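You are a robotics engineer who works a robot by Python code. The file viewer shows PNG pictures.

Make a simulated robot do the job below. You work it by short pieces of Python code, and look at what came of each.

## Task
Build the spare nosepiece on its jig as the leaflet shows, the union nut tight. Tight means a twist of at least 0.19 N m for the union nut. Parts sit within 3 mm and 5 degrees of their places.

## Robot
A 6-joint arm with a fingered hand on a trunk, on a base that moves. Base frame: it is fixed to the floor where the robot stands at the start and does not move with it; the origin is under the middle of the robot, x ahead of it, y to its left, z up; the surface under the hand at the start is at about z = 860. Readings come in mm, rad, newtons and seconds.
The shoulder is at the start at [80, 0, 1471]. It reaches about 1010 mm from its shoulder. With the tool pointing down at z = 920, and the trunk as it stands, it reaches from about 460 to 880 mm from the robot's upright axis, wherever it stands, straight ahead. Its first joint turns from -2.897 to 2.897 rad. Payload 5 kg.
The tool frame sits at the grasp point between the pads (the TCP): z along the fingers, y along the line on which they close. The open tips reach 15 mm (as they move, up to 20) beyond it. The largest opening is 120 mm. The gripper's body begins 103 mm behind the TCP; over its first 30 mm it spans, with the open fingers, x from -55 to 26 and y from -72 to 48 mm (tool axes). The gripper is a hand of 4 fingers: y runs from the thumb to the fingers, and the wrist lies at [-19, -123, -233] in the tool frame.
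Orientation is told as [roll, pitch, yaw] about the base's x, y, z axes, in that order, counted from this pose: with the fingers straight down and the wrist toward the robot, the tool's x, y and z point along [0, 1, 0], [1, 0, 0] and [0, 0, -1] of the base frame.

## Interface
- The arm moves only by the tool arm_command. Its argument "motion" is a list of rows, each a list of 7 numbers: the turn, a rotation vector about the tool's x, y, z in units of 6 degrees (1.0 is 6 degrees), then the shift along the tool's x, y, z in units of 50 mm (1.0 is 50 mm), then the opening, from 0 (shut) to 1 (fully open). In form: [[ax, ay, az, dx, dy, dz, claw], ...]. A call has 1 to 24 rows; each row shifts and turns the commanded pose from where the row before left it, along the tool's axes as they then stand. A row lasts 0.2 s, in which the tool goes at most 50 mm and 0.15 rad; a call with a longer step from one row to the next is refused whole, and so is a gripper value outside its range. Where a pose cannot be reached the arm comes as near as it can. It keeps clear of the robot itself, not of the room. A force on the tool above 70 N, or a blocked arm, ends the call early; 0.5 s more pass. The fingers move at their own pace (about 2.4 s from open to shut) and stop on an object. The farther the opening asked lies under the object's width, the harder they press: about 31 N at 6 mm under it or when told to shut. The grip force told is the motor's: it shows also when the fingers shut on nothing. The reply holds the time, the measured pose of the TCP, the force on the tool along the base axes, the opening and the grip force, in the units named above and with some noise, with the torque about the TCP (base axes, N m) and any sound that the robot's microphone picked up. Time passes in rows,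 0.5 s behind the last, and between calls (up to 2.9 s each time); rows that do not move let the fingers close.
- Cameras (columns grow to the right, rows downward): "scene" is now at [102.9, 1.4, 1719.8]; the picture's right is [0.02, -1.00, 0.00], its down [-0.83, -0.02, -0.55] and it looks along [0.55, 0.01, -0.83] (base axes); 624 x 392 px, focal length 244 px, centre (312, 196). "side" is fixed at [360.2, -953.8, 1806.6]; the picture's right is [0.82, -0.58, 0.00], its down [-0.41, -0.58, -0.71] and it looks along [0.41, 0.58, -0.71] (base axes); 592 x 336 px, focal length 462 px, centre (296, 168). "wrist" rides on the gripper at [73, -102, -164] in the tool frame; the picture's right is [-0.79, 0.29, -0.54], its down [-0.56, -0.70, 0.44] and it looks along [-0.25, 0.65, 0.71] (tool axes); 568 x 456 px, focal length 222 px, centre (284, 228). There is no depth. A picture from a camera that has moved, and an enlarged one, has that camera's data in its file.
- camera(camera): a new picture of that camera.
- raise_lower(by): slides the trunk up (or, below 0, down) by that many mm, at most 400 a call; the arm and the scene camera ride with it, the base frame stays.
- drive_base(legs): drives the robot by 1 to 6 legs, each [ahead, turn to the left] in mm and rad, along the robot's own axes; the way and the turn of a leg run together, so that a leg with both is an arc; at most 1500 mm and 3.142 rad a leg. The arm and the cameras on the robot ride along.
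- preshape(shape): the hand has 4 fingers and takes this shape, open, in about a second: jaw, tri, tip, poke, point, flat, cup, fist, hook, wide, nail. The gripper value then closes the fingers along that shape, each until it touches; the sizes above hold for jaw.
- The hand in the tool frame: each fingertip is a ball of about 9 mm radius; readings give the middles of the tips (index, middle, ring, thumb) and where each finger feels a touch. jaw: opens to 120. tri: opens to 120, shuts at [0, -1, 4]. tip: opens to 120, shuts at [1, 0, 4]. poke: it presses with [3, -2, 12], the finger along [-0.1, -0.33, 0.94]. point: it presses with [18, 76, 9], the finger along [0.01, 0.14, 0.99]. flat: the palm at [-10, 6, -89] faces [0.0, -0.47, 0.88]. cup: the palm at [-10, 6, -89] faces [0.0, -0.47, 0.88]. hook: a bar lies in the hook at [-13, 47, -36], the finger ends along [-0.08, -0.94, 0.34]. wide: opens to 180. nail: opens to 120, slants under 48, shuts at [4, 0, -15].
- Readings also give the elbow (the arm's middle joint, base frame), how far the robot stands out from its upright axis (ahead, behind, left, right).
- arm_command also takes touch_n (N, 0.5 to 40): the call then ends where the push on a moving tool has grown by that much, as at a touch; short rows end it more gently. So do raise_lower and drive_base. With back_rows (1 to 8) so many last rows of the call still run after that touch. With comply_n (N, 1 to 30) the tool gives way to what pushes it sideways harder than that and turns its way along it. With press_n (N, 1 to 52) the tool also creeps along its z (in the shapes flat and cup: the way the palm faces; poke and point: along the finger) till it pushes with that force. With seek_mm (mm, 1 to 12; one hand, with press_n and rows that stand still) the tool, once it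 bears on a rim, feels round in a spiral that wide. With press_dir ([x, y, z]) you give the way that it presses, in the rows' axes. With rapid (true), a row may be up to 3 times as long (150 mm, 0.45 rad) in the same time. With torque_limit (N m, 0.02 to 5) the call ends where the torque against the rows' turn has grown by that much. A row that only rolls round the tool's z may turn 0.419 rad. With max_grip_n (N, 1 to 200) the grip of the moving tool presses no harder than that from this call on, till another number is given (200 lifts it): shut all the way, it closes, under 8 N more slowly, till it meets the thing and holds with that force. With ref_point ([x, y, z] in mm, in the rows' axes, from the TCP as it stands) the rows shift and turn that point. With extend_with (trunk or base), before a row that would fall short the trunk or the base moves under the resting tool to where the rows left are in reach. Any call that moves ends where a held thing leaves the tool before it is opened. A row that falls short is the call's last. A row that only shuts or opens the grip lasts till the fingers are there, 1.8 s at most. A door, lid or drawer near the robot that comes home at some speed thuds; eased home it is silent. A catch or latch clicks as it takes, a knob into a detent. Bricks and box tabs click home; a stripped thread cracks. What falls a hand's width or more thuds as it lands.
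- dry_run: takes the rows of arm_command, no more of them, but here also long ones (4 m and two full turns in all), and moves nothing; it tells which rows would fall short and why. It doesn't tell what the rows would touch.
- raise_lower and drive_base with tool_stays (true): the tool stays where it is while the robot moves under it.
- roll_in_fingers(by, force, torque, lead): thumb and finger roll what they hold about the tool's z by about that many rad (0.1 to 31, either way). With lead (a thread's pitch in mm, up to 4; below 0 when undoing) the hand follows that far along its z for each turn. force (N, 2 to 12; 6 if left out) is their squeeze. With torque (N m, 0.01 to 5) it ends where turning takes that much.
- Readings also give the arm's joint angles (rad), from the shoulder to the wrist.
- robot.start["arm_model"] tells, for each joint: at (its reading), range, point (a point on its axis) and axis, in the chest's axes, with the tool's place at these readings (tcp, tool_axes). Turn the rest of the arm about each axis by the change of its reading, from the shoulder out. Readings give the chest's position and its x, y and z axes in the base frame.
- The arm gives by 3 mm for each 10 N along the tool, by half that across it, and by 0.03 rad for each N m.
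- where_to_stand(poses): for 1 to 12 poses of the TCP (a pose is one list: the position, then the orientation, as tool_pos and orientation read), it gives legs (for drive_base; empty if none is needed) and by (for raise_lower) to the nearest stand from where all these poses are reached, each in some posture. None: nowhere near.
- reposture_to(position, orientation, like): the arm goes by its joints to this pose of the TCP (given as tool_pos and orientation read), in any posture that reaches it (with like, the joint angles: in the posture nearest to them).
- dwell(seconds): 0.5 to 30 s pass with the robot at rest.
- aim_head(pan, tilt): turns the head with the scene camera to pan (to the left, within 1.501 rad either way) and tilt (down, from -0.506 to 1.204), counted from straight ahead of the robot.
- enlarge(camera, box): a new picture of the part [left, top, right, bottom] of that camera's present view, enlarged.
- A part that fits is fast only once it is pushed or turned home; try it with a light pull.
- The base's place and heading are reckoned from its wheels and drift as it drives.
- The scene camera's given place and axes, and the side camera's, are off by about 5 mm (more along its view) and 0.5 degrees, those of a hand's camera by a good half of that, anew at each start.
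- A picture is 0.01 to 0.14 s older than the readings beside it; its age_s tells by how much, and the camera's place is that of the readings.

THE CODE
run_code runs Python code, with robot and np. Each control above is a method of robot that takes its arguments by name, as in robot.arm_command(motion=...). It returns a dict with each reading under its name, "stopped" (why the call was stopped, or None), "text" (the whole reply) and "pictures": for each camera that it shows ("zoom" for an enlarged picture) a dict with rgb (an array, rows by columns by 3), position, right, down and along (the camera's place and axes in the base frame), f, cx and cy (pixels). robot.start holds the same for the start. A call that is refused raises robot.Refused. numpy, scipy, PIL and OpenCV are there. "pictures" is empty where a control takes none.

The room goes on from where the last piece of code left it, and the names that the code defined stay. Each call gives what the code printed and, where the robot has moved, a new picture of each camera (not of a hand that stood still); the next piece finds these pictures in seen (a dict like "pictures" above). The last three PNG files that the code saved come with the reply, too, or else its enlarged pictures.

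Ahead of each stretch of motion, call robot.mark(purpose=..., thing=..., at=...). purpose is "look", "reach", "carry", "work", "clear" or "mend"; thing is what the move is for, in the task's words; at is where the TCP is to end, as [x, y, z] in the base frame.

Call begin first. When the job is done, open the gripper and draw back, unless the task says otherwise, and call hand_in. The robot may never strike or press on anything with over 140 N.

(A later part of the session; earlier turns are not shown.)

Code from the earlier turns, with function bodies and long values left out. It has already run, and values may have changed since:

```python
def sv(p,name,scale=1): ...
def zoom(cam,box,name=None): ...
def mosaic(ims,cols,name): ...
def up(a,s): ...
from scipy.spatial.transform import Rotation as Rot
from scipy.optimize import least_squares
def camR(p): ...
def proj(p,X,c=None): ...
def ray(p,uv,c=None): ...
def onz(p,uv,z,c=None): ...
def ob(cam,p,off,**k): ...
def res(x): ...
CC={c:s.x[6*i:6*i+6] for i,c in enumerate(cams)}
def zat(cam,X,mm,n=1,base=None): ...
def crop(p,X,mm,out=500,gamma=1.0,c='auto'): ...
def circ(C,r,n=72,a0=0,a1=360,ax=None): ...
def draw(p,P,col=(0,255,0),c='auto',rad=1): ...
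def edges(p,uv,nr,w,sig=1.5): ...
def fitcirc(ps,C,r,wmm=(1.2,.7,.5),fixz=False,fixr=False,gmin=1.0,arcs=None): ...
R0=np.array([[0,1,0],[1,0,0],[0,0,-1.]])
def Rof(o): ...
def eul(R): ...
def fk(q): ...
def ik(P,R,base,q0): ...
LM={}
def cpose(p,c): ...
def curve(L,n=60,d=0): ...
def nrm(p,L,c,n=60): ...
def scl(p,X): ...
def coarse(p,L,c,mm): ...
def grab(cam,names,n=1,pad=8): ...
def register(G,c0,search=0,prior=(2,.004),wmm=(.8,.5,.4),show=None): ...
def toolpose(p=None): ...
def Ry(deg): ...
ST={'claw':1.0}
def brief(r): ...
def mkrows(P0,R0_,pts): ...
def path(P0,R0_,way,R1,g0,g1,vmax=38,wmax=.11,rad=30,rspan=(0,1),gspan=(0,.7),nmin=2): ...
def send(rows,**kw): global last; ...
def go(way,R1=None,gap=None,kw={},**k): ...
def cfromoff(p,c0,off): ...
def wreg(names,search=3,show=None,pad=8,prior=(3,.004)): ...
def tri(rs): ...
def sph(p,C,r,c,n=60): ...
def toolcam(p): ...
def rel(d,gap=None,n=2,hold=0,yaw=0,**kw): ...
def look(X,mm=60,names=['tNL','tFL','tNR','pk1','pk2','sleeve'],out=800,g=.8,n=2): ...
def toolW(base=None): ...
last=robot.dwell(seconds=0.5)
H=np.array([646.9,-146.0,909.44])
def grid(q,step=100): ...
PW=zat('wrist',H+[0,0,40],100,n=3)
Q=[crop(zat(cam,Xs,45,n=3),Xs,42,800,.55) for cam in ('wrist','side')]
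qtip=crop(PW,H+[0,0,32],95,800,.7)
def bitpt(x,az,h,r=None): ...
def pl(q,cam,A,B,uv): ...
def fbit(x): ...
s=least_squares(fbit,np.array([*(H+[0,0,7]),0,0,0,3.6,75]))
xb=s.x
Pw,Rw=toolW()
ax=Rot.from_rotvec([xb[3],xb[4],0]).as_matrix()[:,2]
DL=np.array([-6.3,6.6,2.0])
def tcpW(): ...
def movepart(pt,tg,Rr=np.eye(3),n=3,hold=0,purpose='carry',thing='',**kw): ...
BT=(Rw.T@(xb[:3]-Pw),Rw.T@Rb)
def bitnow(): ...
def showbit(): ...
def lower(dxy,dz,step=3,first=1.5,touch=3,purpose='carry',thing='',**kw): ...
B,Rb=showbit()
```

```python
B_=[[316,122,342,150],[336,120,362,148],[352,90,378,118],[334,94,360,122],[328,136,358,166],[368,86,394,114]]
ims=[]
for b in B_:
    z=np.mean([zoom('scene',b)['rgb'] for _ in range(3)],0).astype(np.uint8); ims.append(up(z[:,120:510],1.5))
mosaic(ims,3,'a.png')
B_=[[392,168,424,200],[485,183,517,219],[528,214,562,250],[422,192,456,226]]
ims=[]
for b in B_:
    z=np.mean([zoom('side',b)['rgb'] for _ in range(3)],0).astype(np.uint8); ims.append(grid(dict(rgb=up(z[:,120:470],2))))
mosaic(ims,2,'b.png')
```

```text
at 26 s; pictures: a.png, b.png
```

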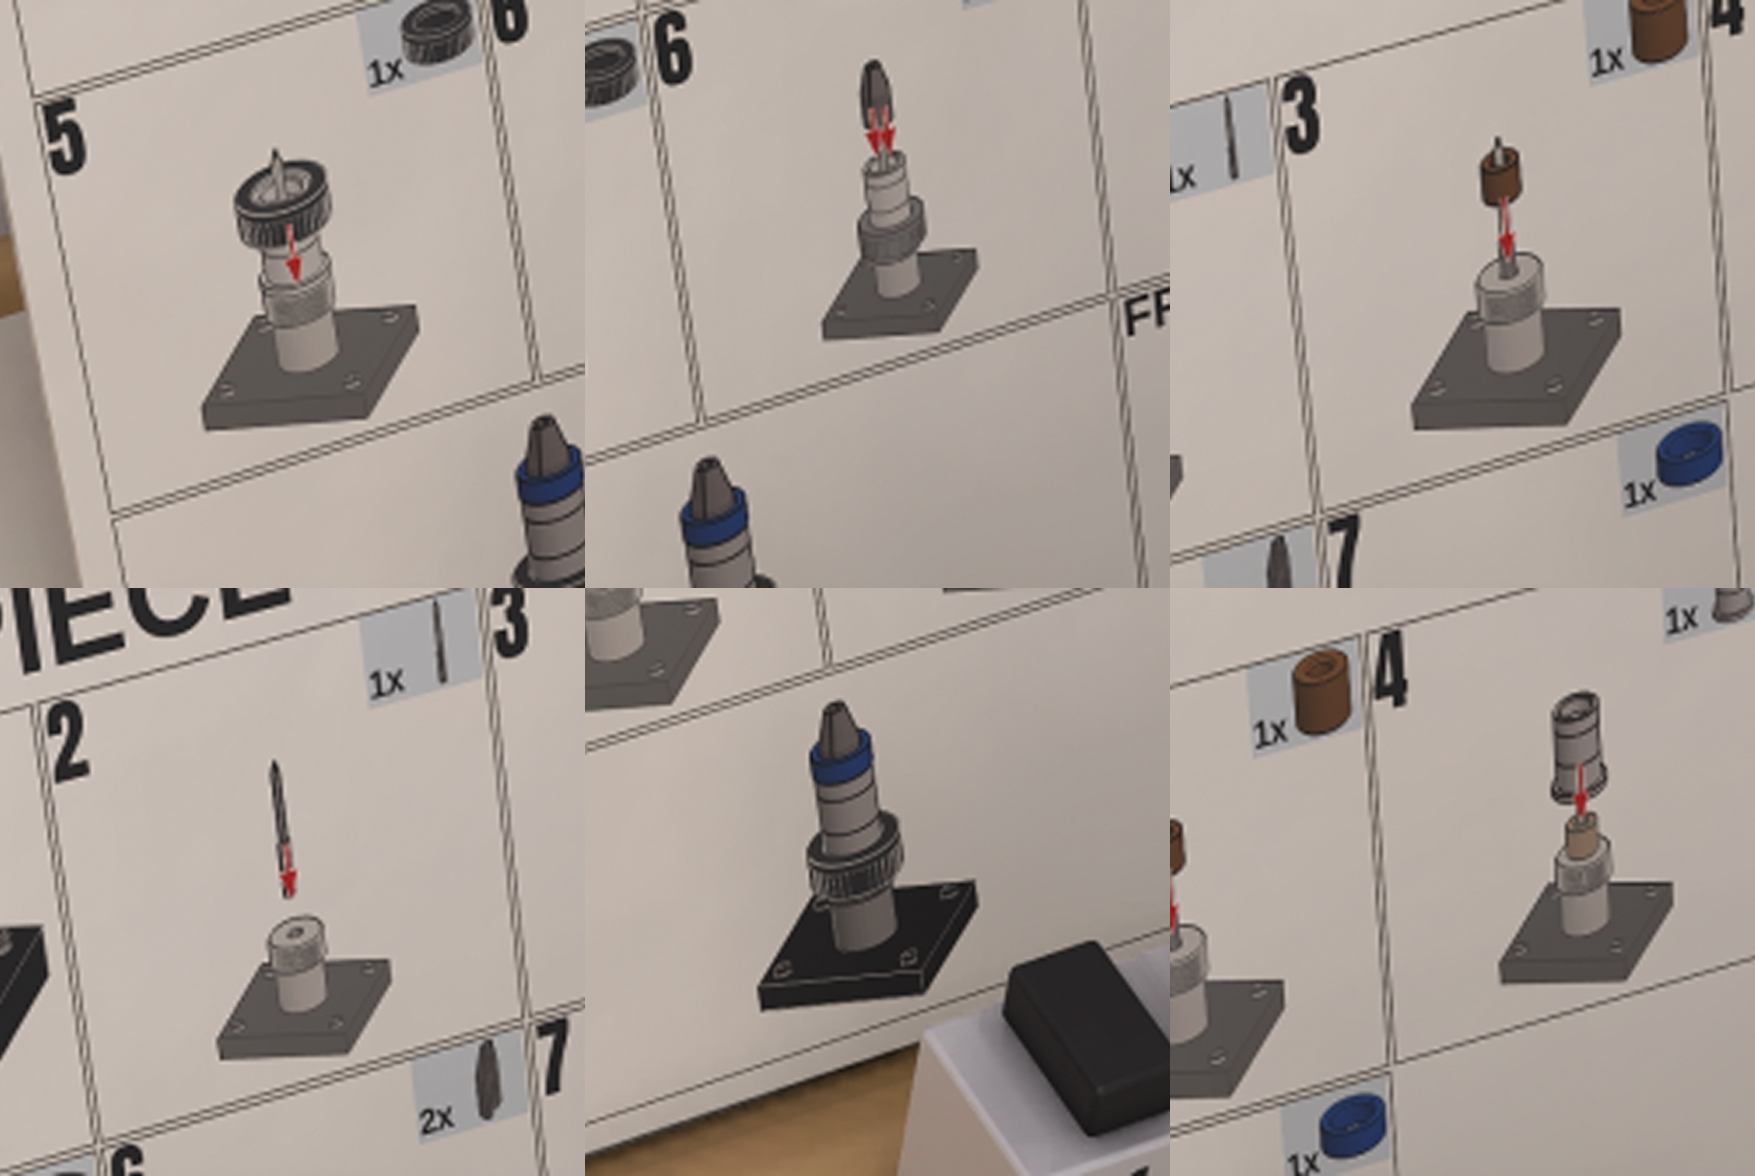

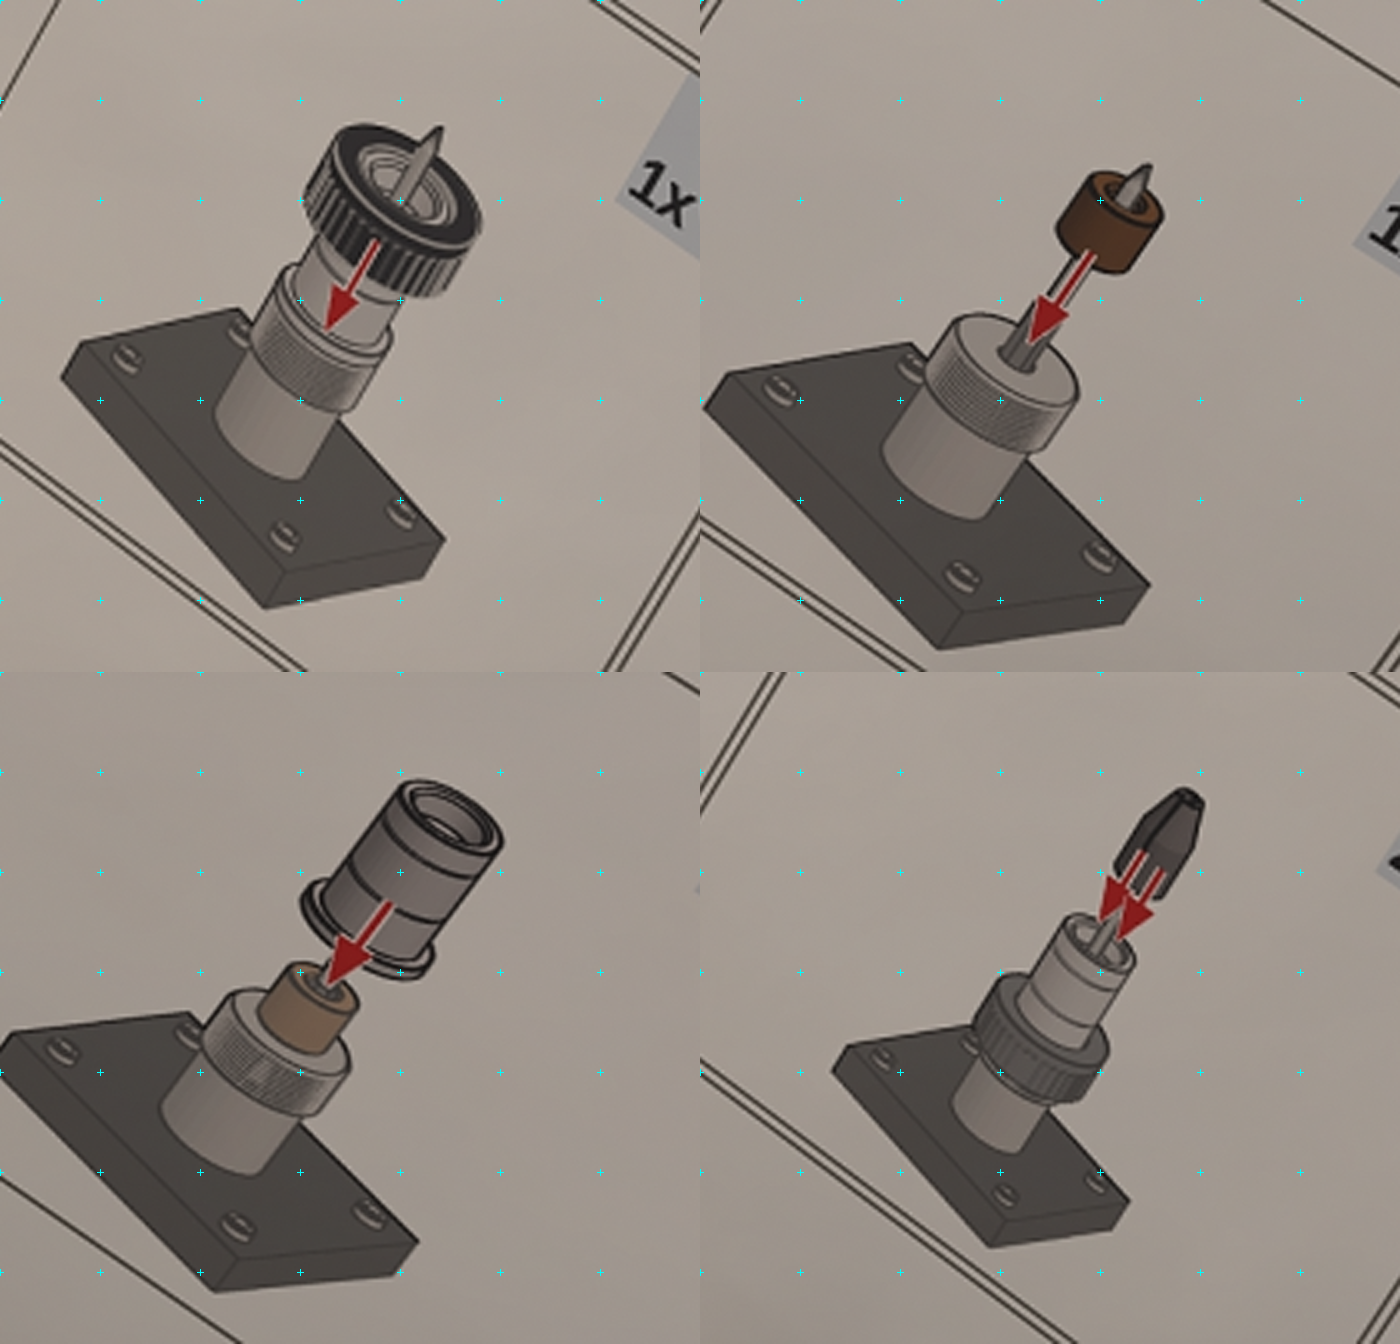

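```python
PP=np.array([-4.5,6.1,6.0])
def Rtool(yaw,pitch=0): return Rot.from_euler('z',yaw,degrees=True).as_matrix()@Rot.from_euler('y',pitch,degrees=True).as_matrix()@R0
def pinchW():
    Pw,Rw=toolW(); return Pw+Rw@PP,Rw
def plan(way,R1,gap=None,pt=None,**k):
    """way: W positions of the point pt (camera-tool frame; default the pinch point)"""
    pt=PP if pt is None else pt
    Pw,Rw=toolW(); g1=ST['claw'] if gap is None else gap/120
    pts=path(Pw+Rw@pt,Rw,way,R1,ST['claw'],g1,**k)
    pts=[(Q+R@(DL-pt),R,g) for Q,R,g in pts]
    T=Pw+Rw@DL; end=toolpose()[0]+pts[-1][0]-T
    return mkrows(T,Rw,pts),end.tolist()
def still(g,n): return [[0,0,0,0,0,0,g/120]]*n
C0,_=pinchW(); print(C0)
tg=np.array([802.86,-88.86,881.7]); R1=Rtool(4.5,-3.3)
ST['claw']=34/120
rows,end=plan([C0+[0,0,55],[tg[0]-10,tg[1]-5,C0[2]+45],tg+[0,0,25],tg],R1,vmax=34,rad=35)
robot.mark(purpose='clear',thing='bit',at=(toolpose()[0]+[0,0,50]).tolist())
r=send(still(22,2)+rows[:4])
robot.mark(purpose='reach',thing='brown bush',at=end)
r=send(rows[4:]) if not r['stopped'] else r
TN=['tNL','tFL','tNR','bhole','pk1','pk2','sleeve']
base,c=wreg(TN); C,Rw=pinchW(); print('pinch err',C-tg,np.degrees(eul(Rw)))
def tips(q,cam):
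    Pw,Rw=toolW(); ft=np.array(last['fingertips'])
    for k,r_ in ((0,8.3),(3,9)): draw(q,sph(q,Pw+Rw@(ft[k]+DL),r_,CC[cam],30),(255,0,0))
    return q
def two(X,mm,name='a.png',g=.7,fn=None,out=800,tp=True):
    Q=[crop(zat(cam,X,mm,n=2),X,mm,out,g) for cam in ('wrist','side')]
    for q,cam in zip(Q,('wrist','side')):
        if tp: tips(q,cam)
        if fn: fn(q)
    mosaic([q['rgb'] for q in Q],2,name); return Q
Q=two(tg,70,fn=lambda q:draw(q,curve(LM['brown'],24)))
```

```text
[ 647.61 -146.18  941.54]
stopped None; t 28.6; tool_pos [663.8, -140.1, 998.4]; orientation [0.011, -0.082, 0.122]; contact_force [0.0, -0.1, -0.3]; moment [-0.01, 0.03, -0.01]; finger_gap 33.3; grasp_force 0.1; 
index [1.6, 26.6, 4.9] thumb [0.7, -26.7, 3.6] mid [-11.8, -4.3, -56.2]
  > joints allow a turn about the tool's z of: [1.396, -1.047]
stopped None; t 30.9; tool_pos [795.8, -89.3, 886.8]; orientation [0.011, -0.057, 0.082]; contact_force [-0.2, -0.1, 0.6]; moment [0.0, 0.04, 0.0]; finger_gap 33.8; grasp_force 0.0; 
index [1.6, 26.6, 4.9] thumb [0.7, -26.7, 3.6] mid [-11.8, -4.3, -56.2]
  > joints allow a turn about the tool's z of: [2.094, -2.967]
reg [-2.47 -3.34 -2.07] [ 0.01  0.11 -0.26] {'tNL': 0.01, 'tFL': 0.03, 'tNR': 0.05, 'bhole': 0.07, 'pk1': 0.04, 'pk2': 0.06}
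pinch err [-0.21  0.6   0.61] [ 0.43 -3.4   4.9 ]
at 31 s; pictures: scene, wrist, side, a.png
```

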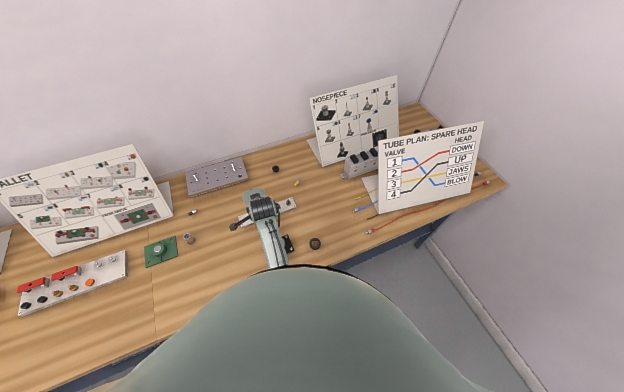

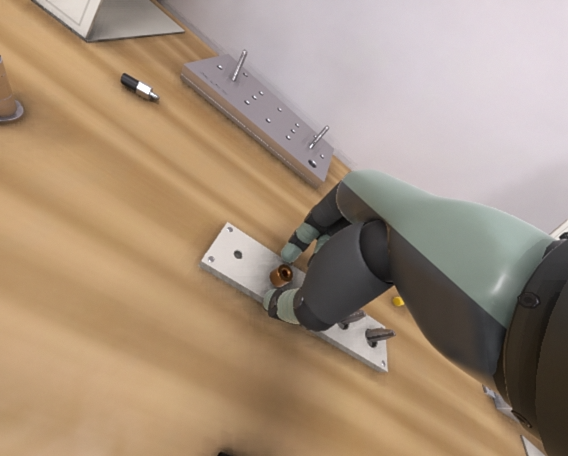

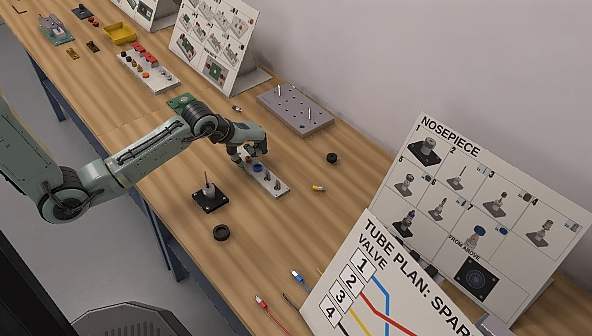

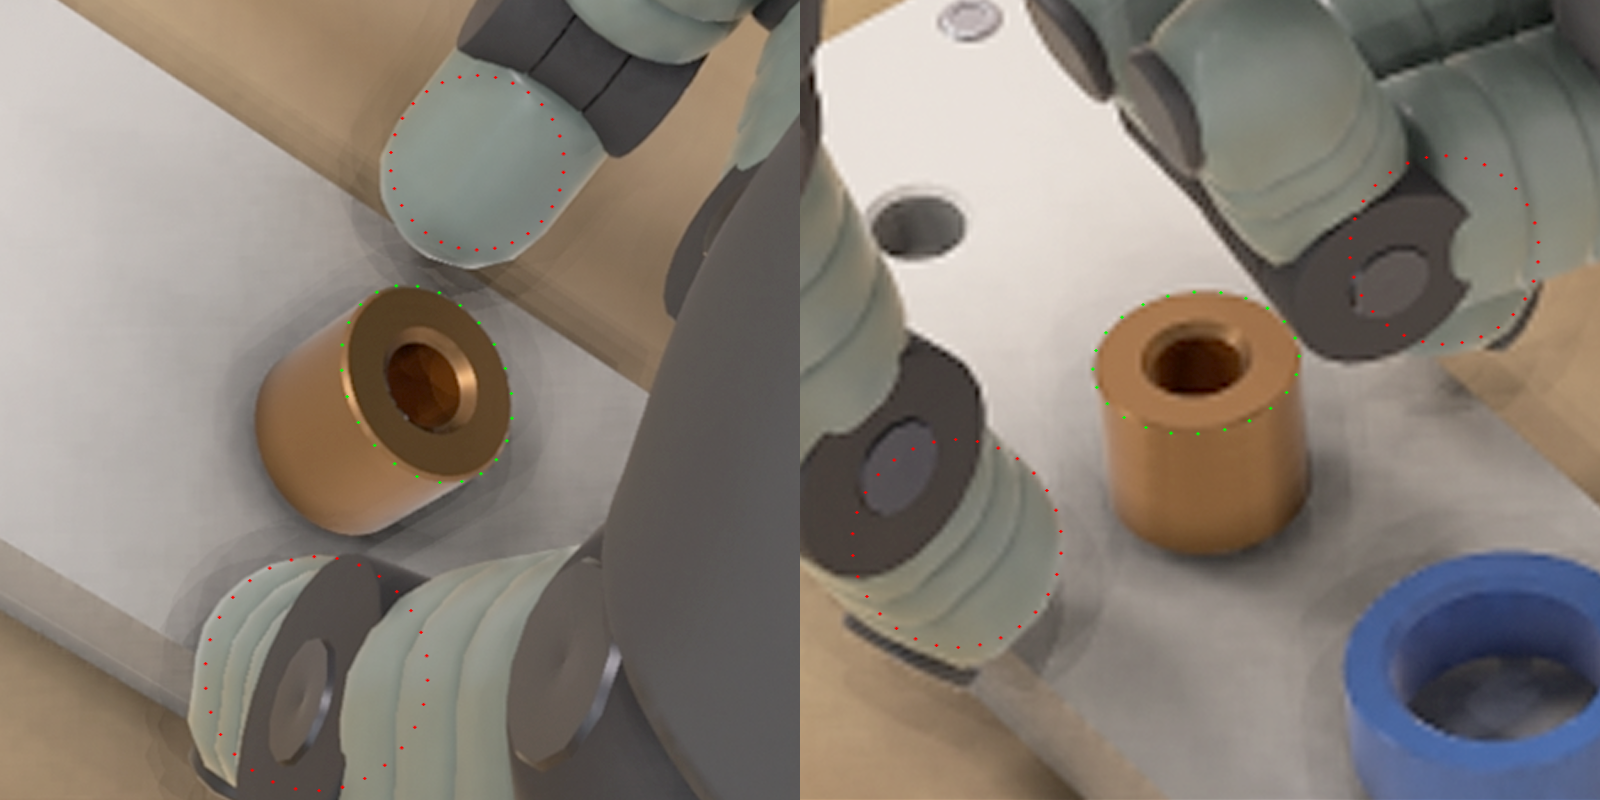

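```python
def grip(d,force,thing):
    P,R=toolpose(); g=ST['claw']; robot.mark(purpose='reach',thing=thing,at=(P+d).tolist())
    return send([[0,0,0,*(R.T@np.array(d,float)/50),g],[0,0,0,0,0,0,0],[0,0,0,0,0,0,0]],max_grip_n=force)
r=grip([0.3,-0.7,-0.3],10,'brown bush')
base,c=wreg(TN); C,Rw=pinchW(); print('pinch err',C-tg,np.degrees(eul(Rw)))
Q=two(tg,70,fn=lambda q:draw(q,curve(LM['brown'],24)))
```

```text
stopped None; t 33.2; tool_pos [795.9, -89.3, 887.2]; orientation [0.011, -0.057, 0.082]; contact_force [-0.9, 1.1, -0.8]; moment [-0.04, 0.06, 0.03]; finger_gap 8.4; grasp_force 8.4; 
index [2.4, 8.4, 4.7] thumb [0.6, -23.2, 3.4] mid [-11.1, -4.0, -63.9]
  > mean force: [-0.05, 0.25, 0.55]
  > touch: [[0.9, 1.9, 4.8], -, -, [-0.9, -16.2, 4.7]]
  > joints allow a turn about the tool's z of: [2.094, -2.967]
reg [-2.51 -3.24 -1.9 ] [ 0.01  0.09 -0.26] {'tNL': 0.02, 'tFL': 0.03, 'tNR': 0.04, 'bhole': 0.07, 'pk1': 0.04, 'pk2': 0.06}
pinch err [-0.14  0.53  0.84] [ 0.43 -3.4   4.9 ]
at 33 s; pictures: scene, wrist, side, a.png
```

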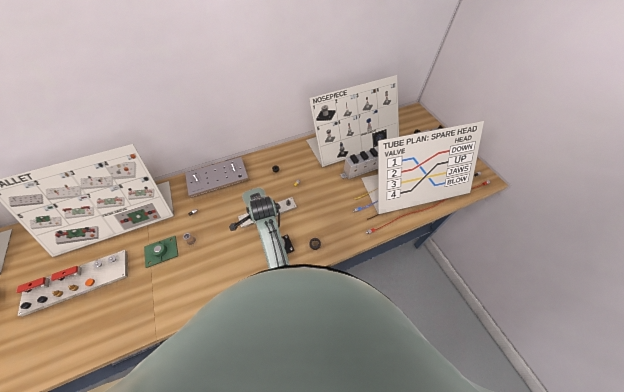

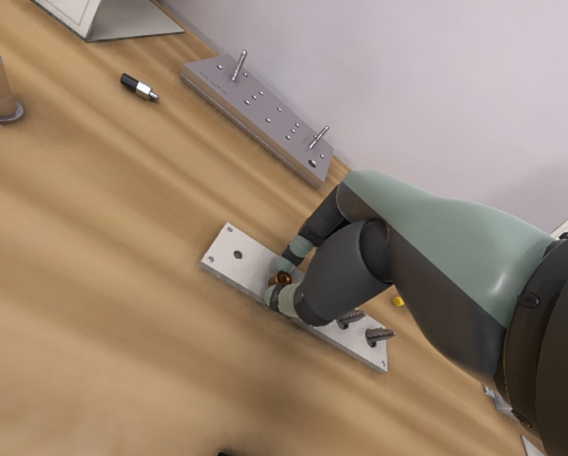

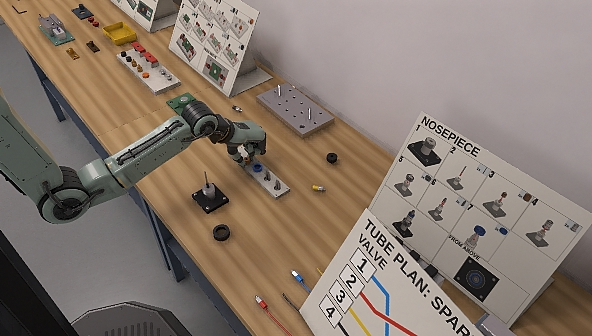

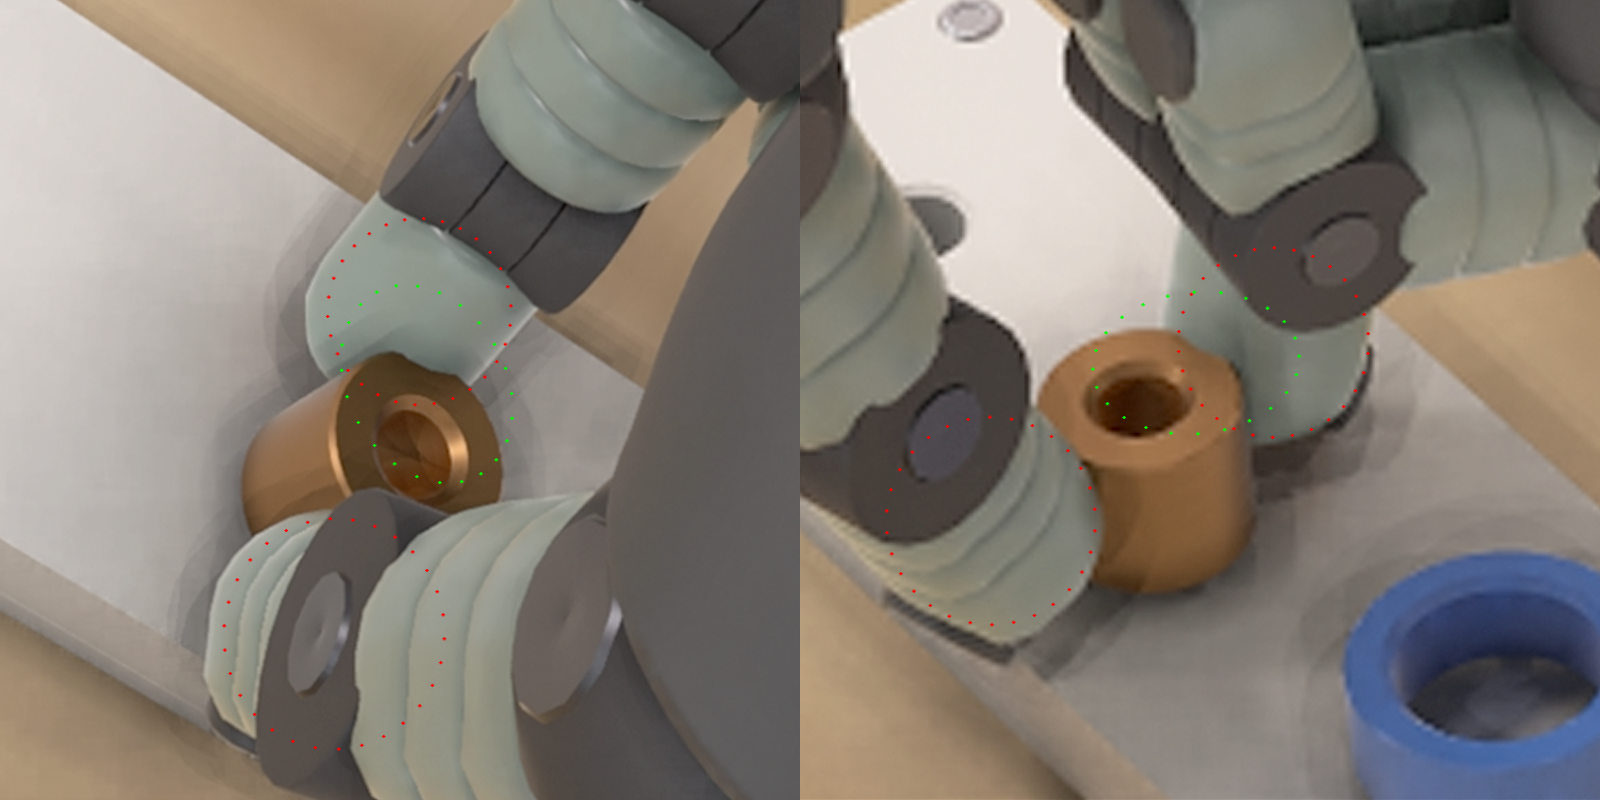

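```python
def rev_curves(model,x,o):
    """visible edge samples of a turned part. x: point on axis (3), tilt (2). returns points and tangents in part frame"""
    Rb=Rot.from_rotvec([x[3],x[4],0]).as_matrix(); v=Rb.T@(o-x[:3]); az=np.arctan2(v[1],v[0]); D=np.hypot(v[0],v[1])
    P=[];T=[]
    for kind,*a in model:
        if kind in('full','near','far'):
            r,h=a; n=int(max(24,r*5)); lim=np.arccos(r/D)*.97
            t={'full':np.linspace(-np.pi,np.pi,2*n,endpoint=False),'near':np.linspace(-lim,lim,n),'far':np.pi+np.linspace(-lim,lim,n)*.9}[kind]+az
            P.append(np.stack([r*np.cos(t),r*np.sin(t),h+0*t],1)); T.append(np.stack([-np.sin(t),np.cos(t),0*t],1))
        else:
            r,h0,h1=a; hs=np.arange(h0,h1,.6)
            for sg in(1,-1):
                t=az+sg*np.arccos(r/D); P.append(np.stack([r*np.cos(t)+0*hs,r*np.sin(t)+0*hs,hs],1)); T.append(np.tile([0,0,1.],(len(hs),1)))
    return np.concatenate(P),np.concatenate(T)
def tw(x,P): return x[:3]+P@Rot.from_rotvec([x[3],x[4],0]).as_matrix().T
def fitrev(ps,model,x,wmm=(1.5,1,.6,.4,.3),tiltw=.0,show=None,mm=50,at=None,gmin=10):
    x=np.array(x,float); x0=x.copy()
    for w in wmm:
        D=[]
        for p in ps:
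            cc=CC[p['cam']]; P,T=rev_curves(model,x,cpose(p,cc)[0]); uv=proj(p,tw(x,P),cc); t=proj(p,tw(x,P+.02*T),cc)-uv
            nr=np.stack([t[:,1],-t[:,0]],1); nr/=np.linalg.norm(nr,axis=1)[:,None]; sc=scl(p,x)
            e,g=edges(p,uv,nr,w*sc,sig=max(.7,.08*sc)); D.append((p,cc,P,e,nr,g*sc>gmin,sc))
        f=lambda y:np.concatenate([(((proj(p,tw(y,P),cc)-e)*nr).sum(1)/sc)[ok] for p,cc,P,e,nr,ok,sc in D]+[(y[3:]-x0[3:])*(tiltw+.01)])
        s=least_squares(f,x,loss='cauchy',f_scale=max(.08,w*.15),x_scale=[1,1,1,.05,.05]); x=s.x
    print('fit',x[:3],'tilt',np.degrees(x[3:]),'inliers',round(float(np.mean(abs(s.fun)<.15)),2))
    if show: showrev(ps,model,x,show,mm,at)
    return x
def showrev(ps,model,x,name,mm=50,at=None):
    ims=[]
    for p in ps:
        q=crop(p,x[:3] if at is None else at,mm,800,.7); P,T=rev_curves(model,x,cpose(p,CC[p['cam']])[0]); ims.append(draw(q,tw(x,P[::2]))['rgb'])
    mosaic(ims,2,name)
def pics(X,mm,n=2): return [zat(cam,X,mm,n=n) for cam in('wrist','side')]
BUSH=[('full',4.75,16),('far',8.7,16),('near',9,15.5),('near',9,.5),('side',9,1,15)]
Xt,e=tri([ray(Q[0],(420,447),CC['wrist']),ray(Q[1],(340,398),CC['side'])]); print(Xt,e)
xbush=fitrev(pics(Xt-[0,0,8],45),BUSH,[*(Xt-[0,0,16]),0,0],show='b.png',mm=40,at=Xt-[0,0,8])
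def intool(x):
    Pw,Rw=toolW(); return Rw.T@(x[:3]-Pw),Rw.T@Rot.from_rotvec([x[3],x[4],0]).as_matrix()[:,2]
def fromtool(pa):
    Pw,Rw=toolW(); a=Rw@pa[1]; rv=np.cross([0,0,1.],a); n=np.linalg.norm(rv); rv=rv/max(n,1e-9)*np.arcsin(n); return np.r_[Pw+Rw@pa[0],rv[:2]]
held=intool(xbush)
top=H+[0,0,66]; C,Rw=pinchW(); B0=xbush[:3]
rows,end=plan([B0+[0,0,40],[B0[0]-40,B0[1]-15,top[2]+10],top+[0,0,10],top],Rw,pt=held[0],vmax=30,rad=30)
robot.mark(purpose='carry',thing='brown bush',at=end); r=send(rows)
JN=['jNL','jFL','jNR','post','tNL','tFL','sleeve','nut']
base,c=wreg(JN); xp=fromtool(held); print(xp[:3]-H)
PS_=pics(top,60); showrev(PS_,BUSH,xp,'a.png',60,top)
```

```text
[796.43 -90.23 886.66] [0.06, 0.06]
fit [796.08 -90.29 870.89] tilt [0.14 0.39] inliers 0.79
stopped None; t 36.3; tool_pos [647.2, -146.2, 992.0]; orientation [0.003, -0.058, 0.082]; contact_force [0.2, 0.0, -1.3]; moment [0.01, 0.01, -0.01]; finger_gap 8.8; grasp_force 4.6; 
index [2.0, 8.5, 5.8] thumb [0.6, -23.2, 3.4] mid [-10.6, -3.8, -66.5]
  > touch: [[1.8, 1.4, 4.7], -, -, [-1.4, -15.8, 3.9]]
  > joints allow a turn about the tool's z of: [1.396, -1.047]
reg [-3.88 -2.4  -1.98] [ 0.02  0.13 -0.18] {'jNL': 0.07, 'jFL': 0.07, 'jNR': 0.06, 'post': 0.04, 'tNL': 0.02, 'tFL': 0.04, 'sleeve': 0.08, 'nut': 0.01}
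[ 0.21 -0.09 66.1 ]
at 36 s; pictures: scene, wrist, side, b.png, a.png
```

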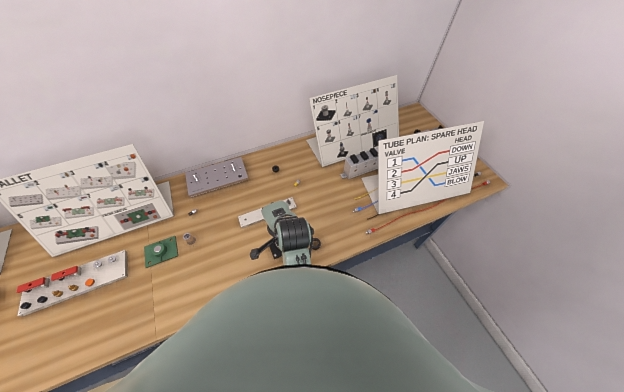

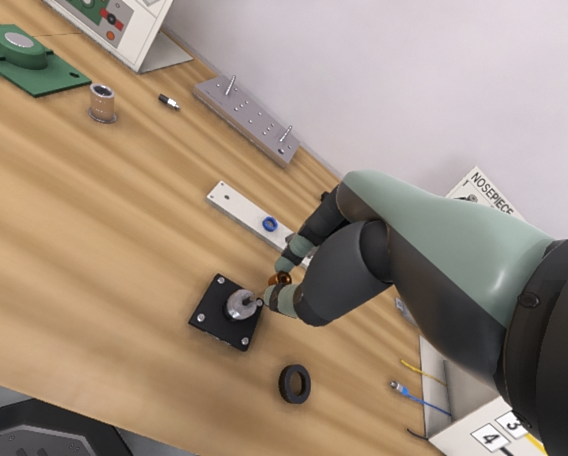

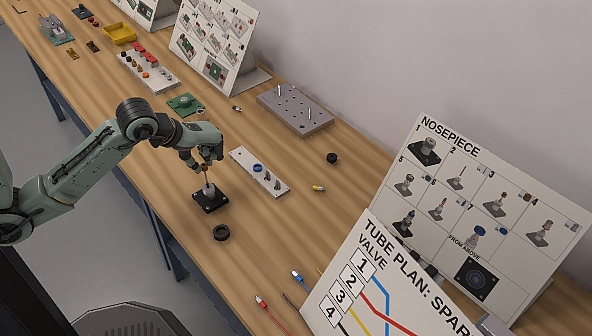

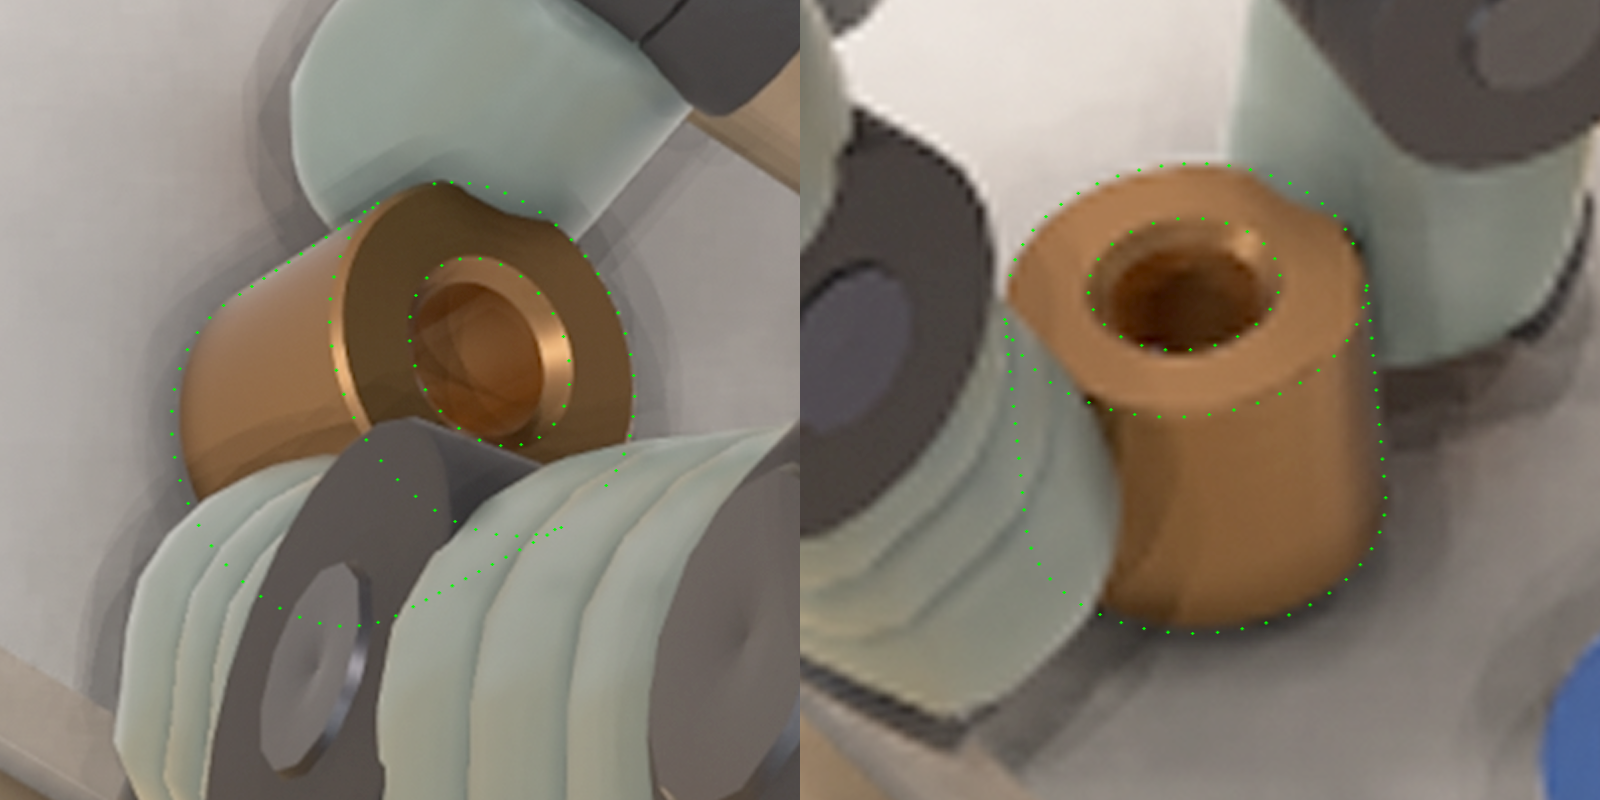

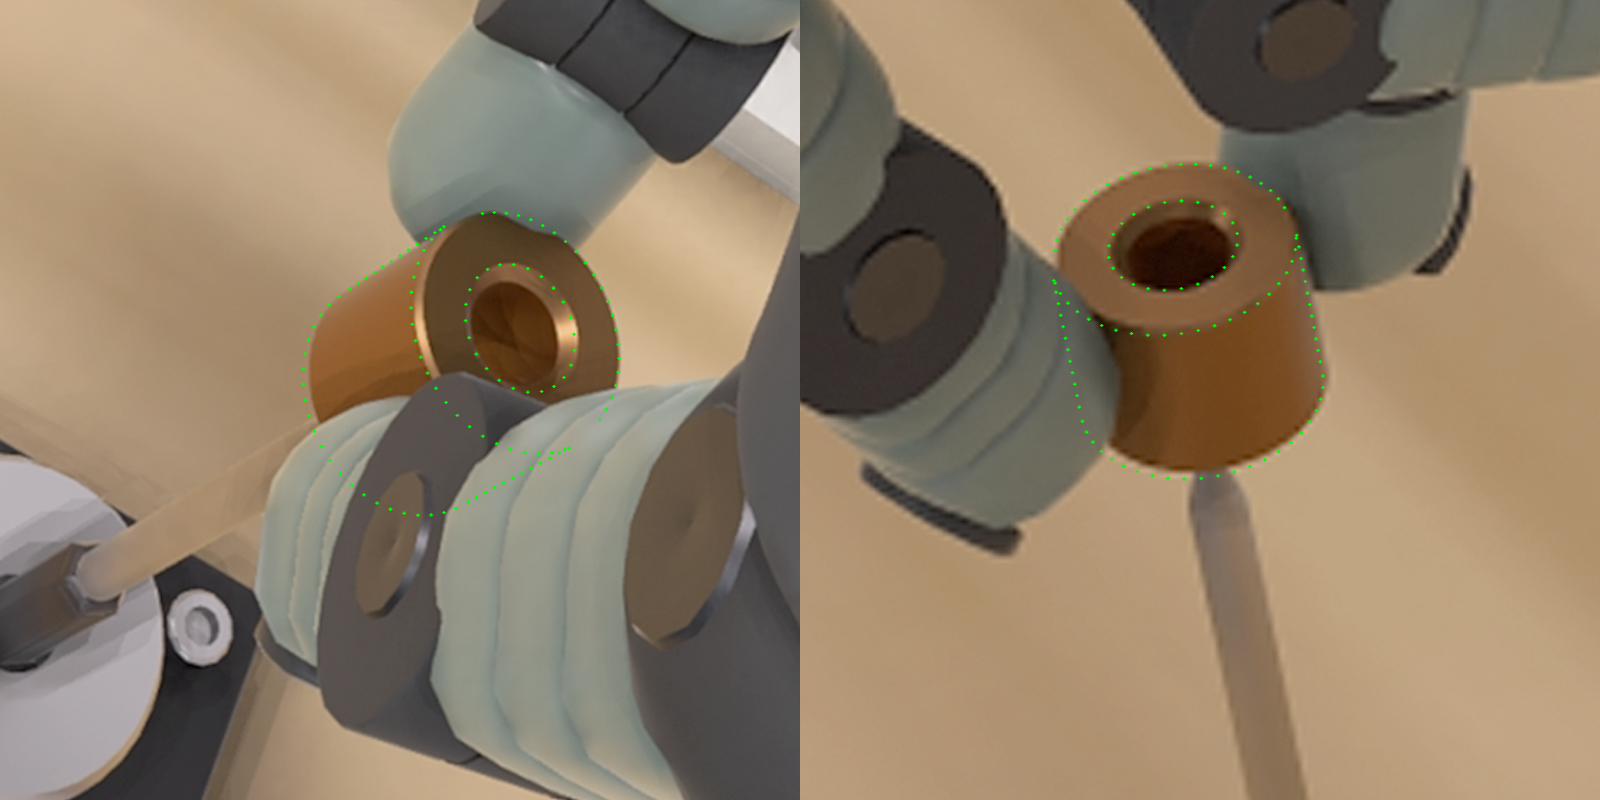

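```python
r=lower([-.1,0.1],69,step=5,first=4,touch=2.5,thing='brown bush')
base,c=wreg(JN); xp=fromtool(held); print(xp[:3]-H)
xp=fitrev(pics(xp[:3]+[0,0,8],60),BUSH,xp,show='a.png',mm=60,at=xp[:3]+[0,0,8]); print(xp[:3]-H)
```

```text
stopped stopped in row 14: the force on the tool changed by as much as was asked; the commanded pose now lies on the row's line, as far along as the tool got; t 39.8; tool_pos [647.1, -144.2, 924.9]; orientation [0.004, -0.058, 0.082]; contact_force [-0.3, 0.8, 0.8]; moment [-0.03, 0.04, 0.0]; finger_gap 10.8; grasp_force 6.0; 
index [3.3, 9.1, 5.7] thumb [-0.2, -22.7, 3.6] mid [-10.7, -3.0, -69.5]
  > touch: [[0.4, 1.9, 5.0], -, -, [-1.8, -14.6, 4.4]]
  > joints allow a turn about the tool's z of: [0.0, -1.396]
  > stopped in row 14: the force on the tool changed by as much as was asked; the commanded pose now lies on the row's line, as far along as the tool got
reg [-2.47 -3.88 -1.69] [ 0.07  0.18 -0.16] {'jNL': 0.06, 'jFL': 0.07, 'jNR': 0.07, 'post': 0.05, 'tNL': 0.03, 'tFL': 0.04, 'sleeve': 0.1, 'nut': 0.02}
[-0.02  0.75 -0.92]
fit [ 647.35 -145.93  909.51] tilt [-0.21  0.43] inliers 0.8
[0.45 0.07 0.07]
at 40 s; pictures: scene, wrist, side, a.png
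```

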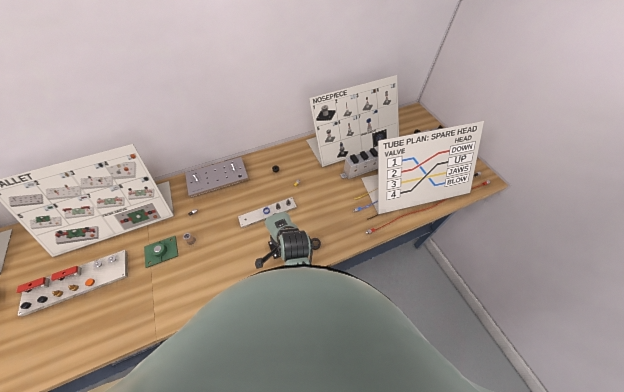

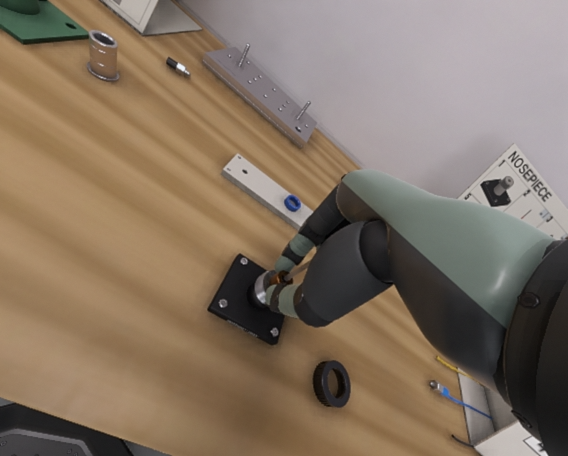

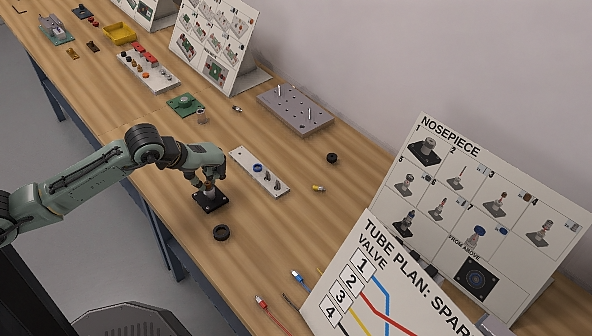

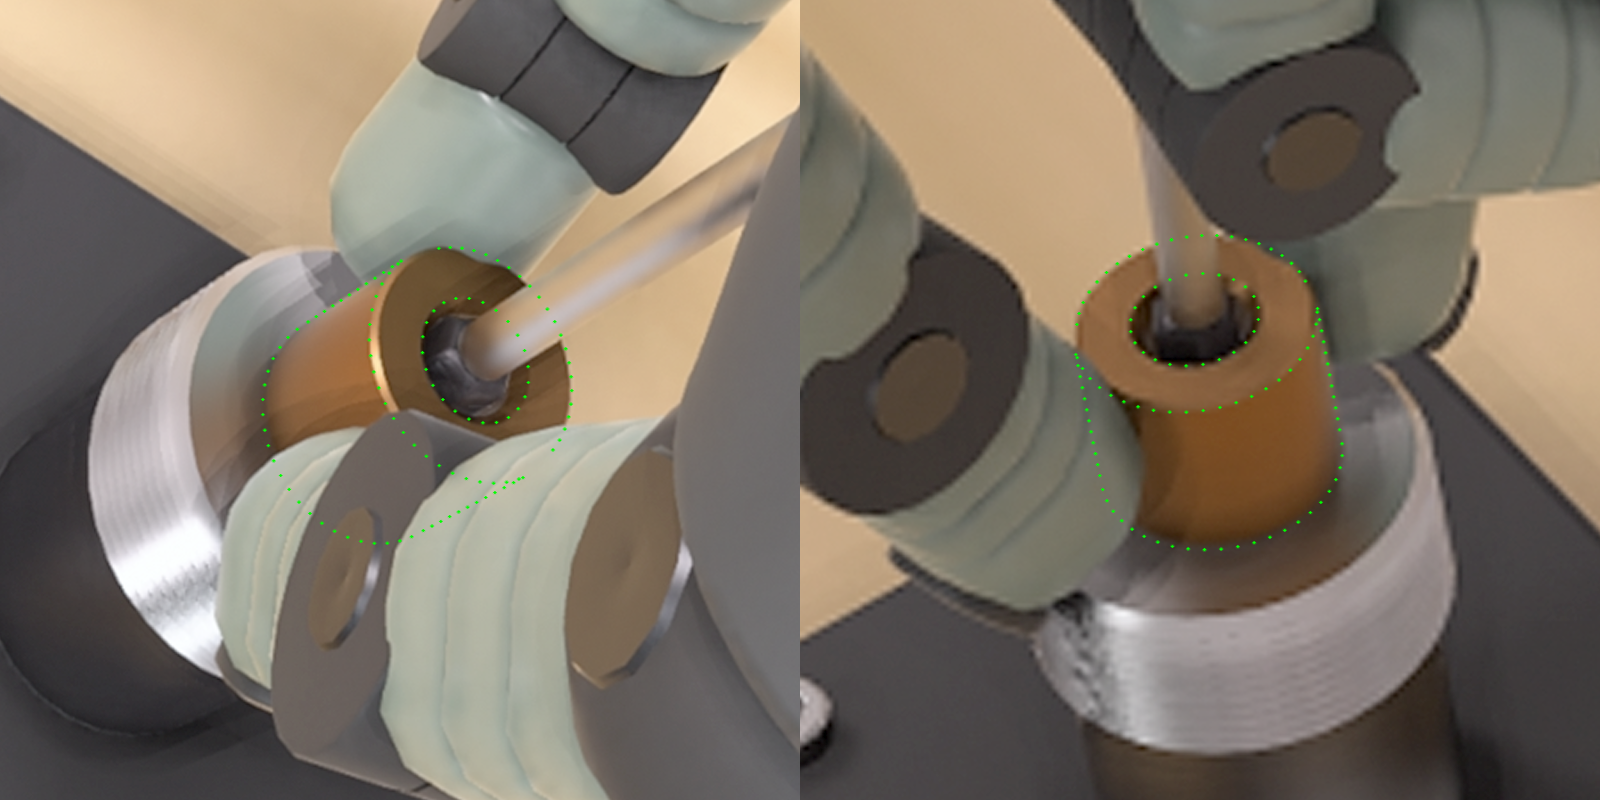

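```python
C0,_=pinchW(); tg=np.array([782.55,167.4,893.5]); R1=Rtool(4.5,-2.7)
ST['claw']=42/120
rows,end=plan([C0+[0,0,68],[tg[0]-15,tg[1]-35,C0[2]+55],tg+[0,0,30],tg],R1,vmax=42,rad=35)
robot.mark(purpose='clear',thing='brown bush',at=(toolpose()[0]+[0,0,65]).tolist())
r=send(still(42,2)+rows[:5])
robot.mark(purpose='reach',thing='sleeve',at=end)
r=send(rows[5:]) if not r['stopped'] else r
base,c=wreg(['sleeve','tNL','tFL','bhole','jNL','jFL','jNR','jFR','nut'],show='b.png'); C,Rw=pinchW(); print('pinch err',C-tg,np.degrees(eul(Rw)))
Q=two(tg-[0,0,8],80,fn=lambda q:draw(q,curve(LM['sleeve'],24)))
```

```text
stopped None; t 42.9; tool_pos [666.4, -100.6, 990.3]; orientation [0.001, -0.056, 0.082]; contact_force [-0.2, 0.1, -0.6]; moment [0.02, 0.05, 0.03]; finger_gap 43.3; grasp_force 0.0; 
index [-0.2, 29.7, 5.1] thumb [0.0, -30.6, 2.2] mid [-11.4, -4.6, -56.2]
  > joints allow a turn about the tool's z of: [1.222, -1.222]
stopped None; t 45.6; tool_pos [777.1, 165.7, 916.8]; orientation [0.017, -0.036, 0.08]; contact_force [-1.8, -2.3, 32.1]; moment [-0.06, 1.19, 0.07]; finger_gap 43.9; grasp_force 0.0; 
index [-0.2, 29.7, 5.1] thumb [-1.8, -30.8, 3.1] mid [-11.4, -4.6, -56.2]
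  > touch: [-, -, -, [3.0, -34.7, 13.8]]
  > joints allow a turn about the tool's z of: [1.92, -2.618]
reg [-3.78 -5.12 -1.28] [-0.54  0.12 -0.21] {'sleeve': 0.18, 'tNL': 0.05, 'tFL': 0.05, 'bhole': 0.07}
pinch err [ 1.28  2.11 19.56] [ 0.55 -1.64  4.38]
at 46 s; pictures: scene, wrist, side, b.png, a.png
```

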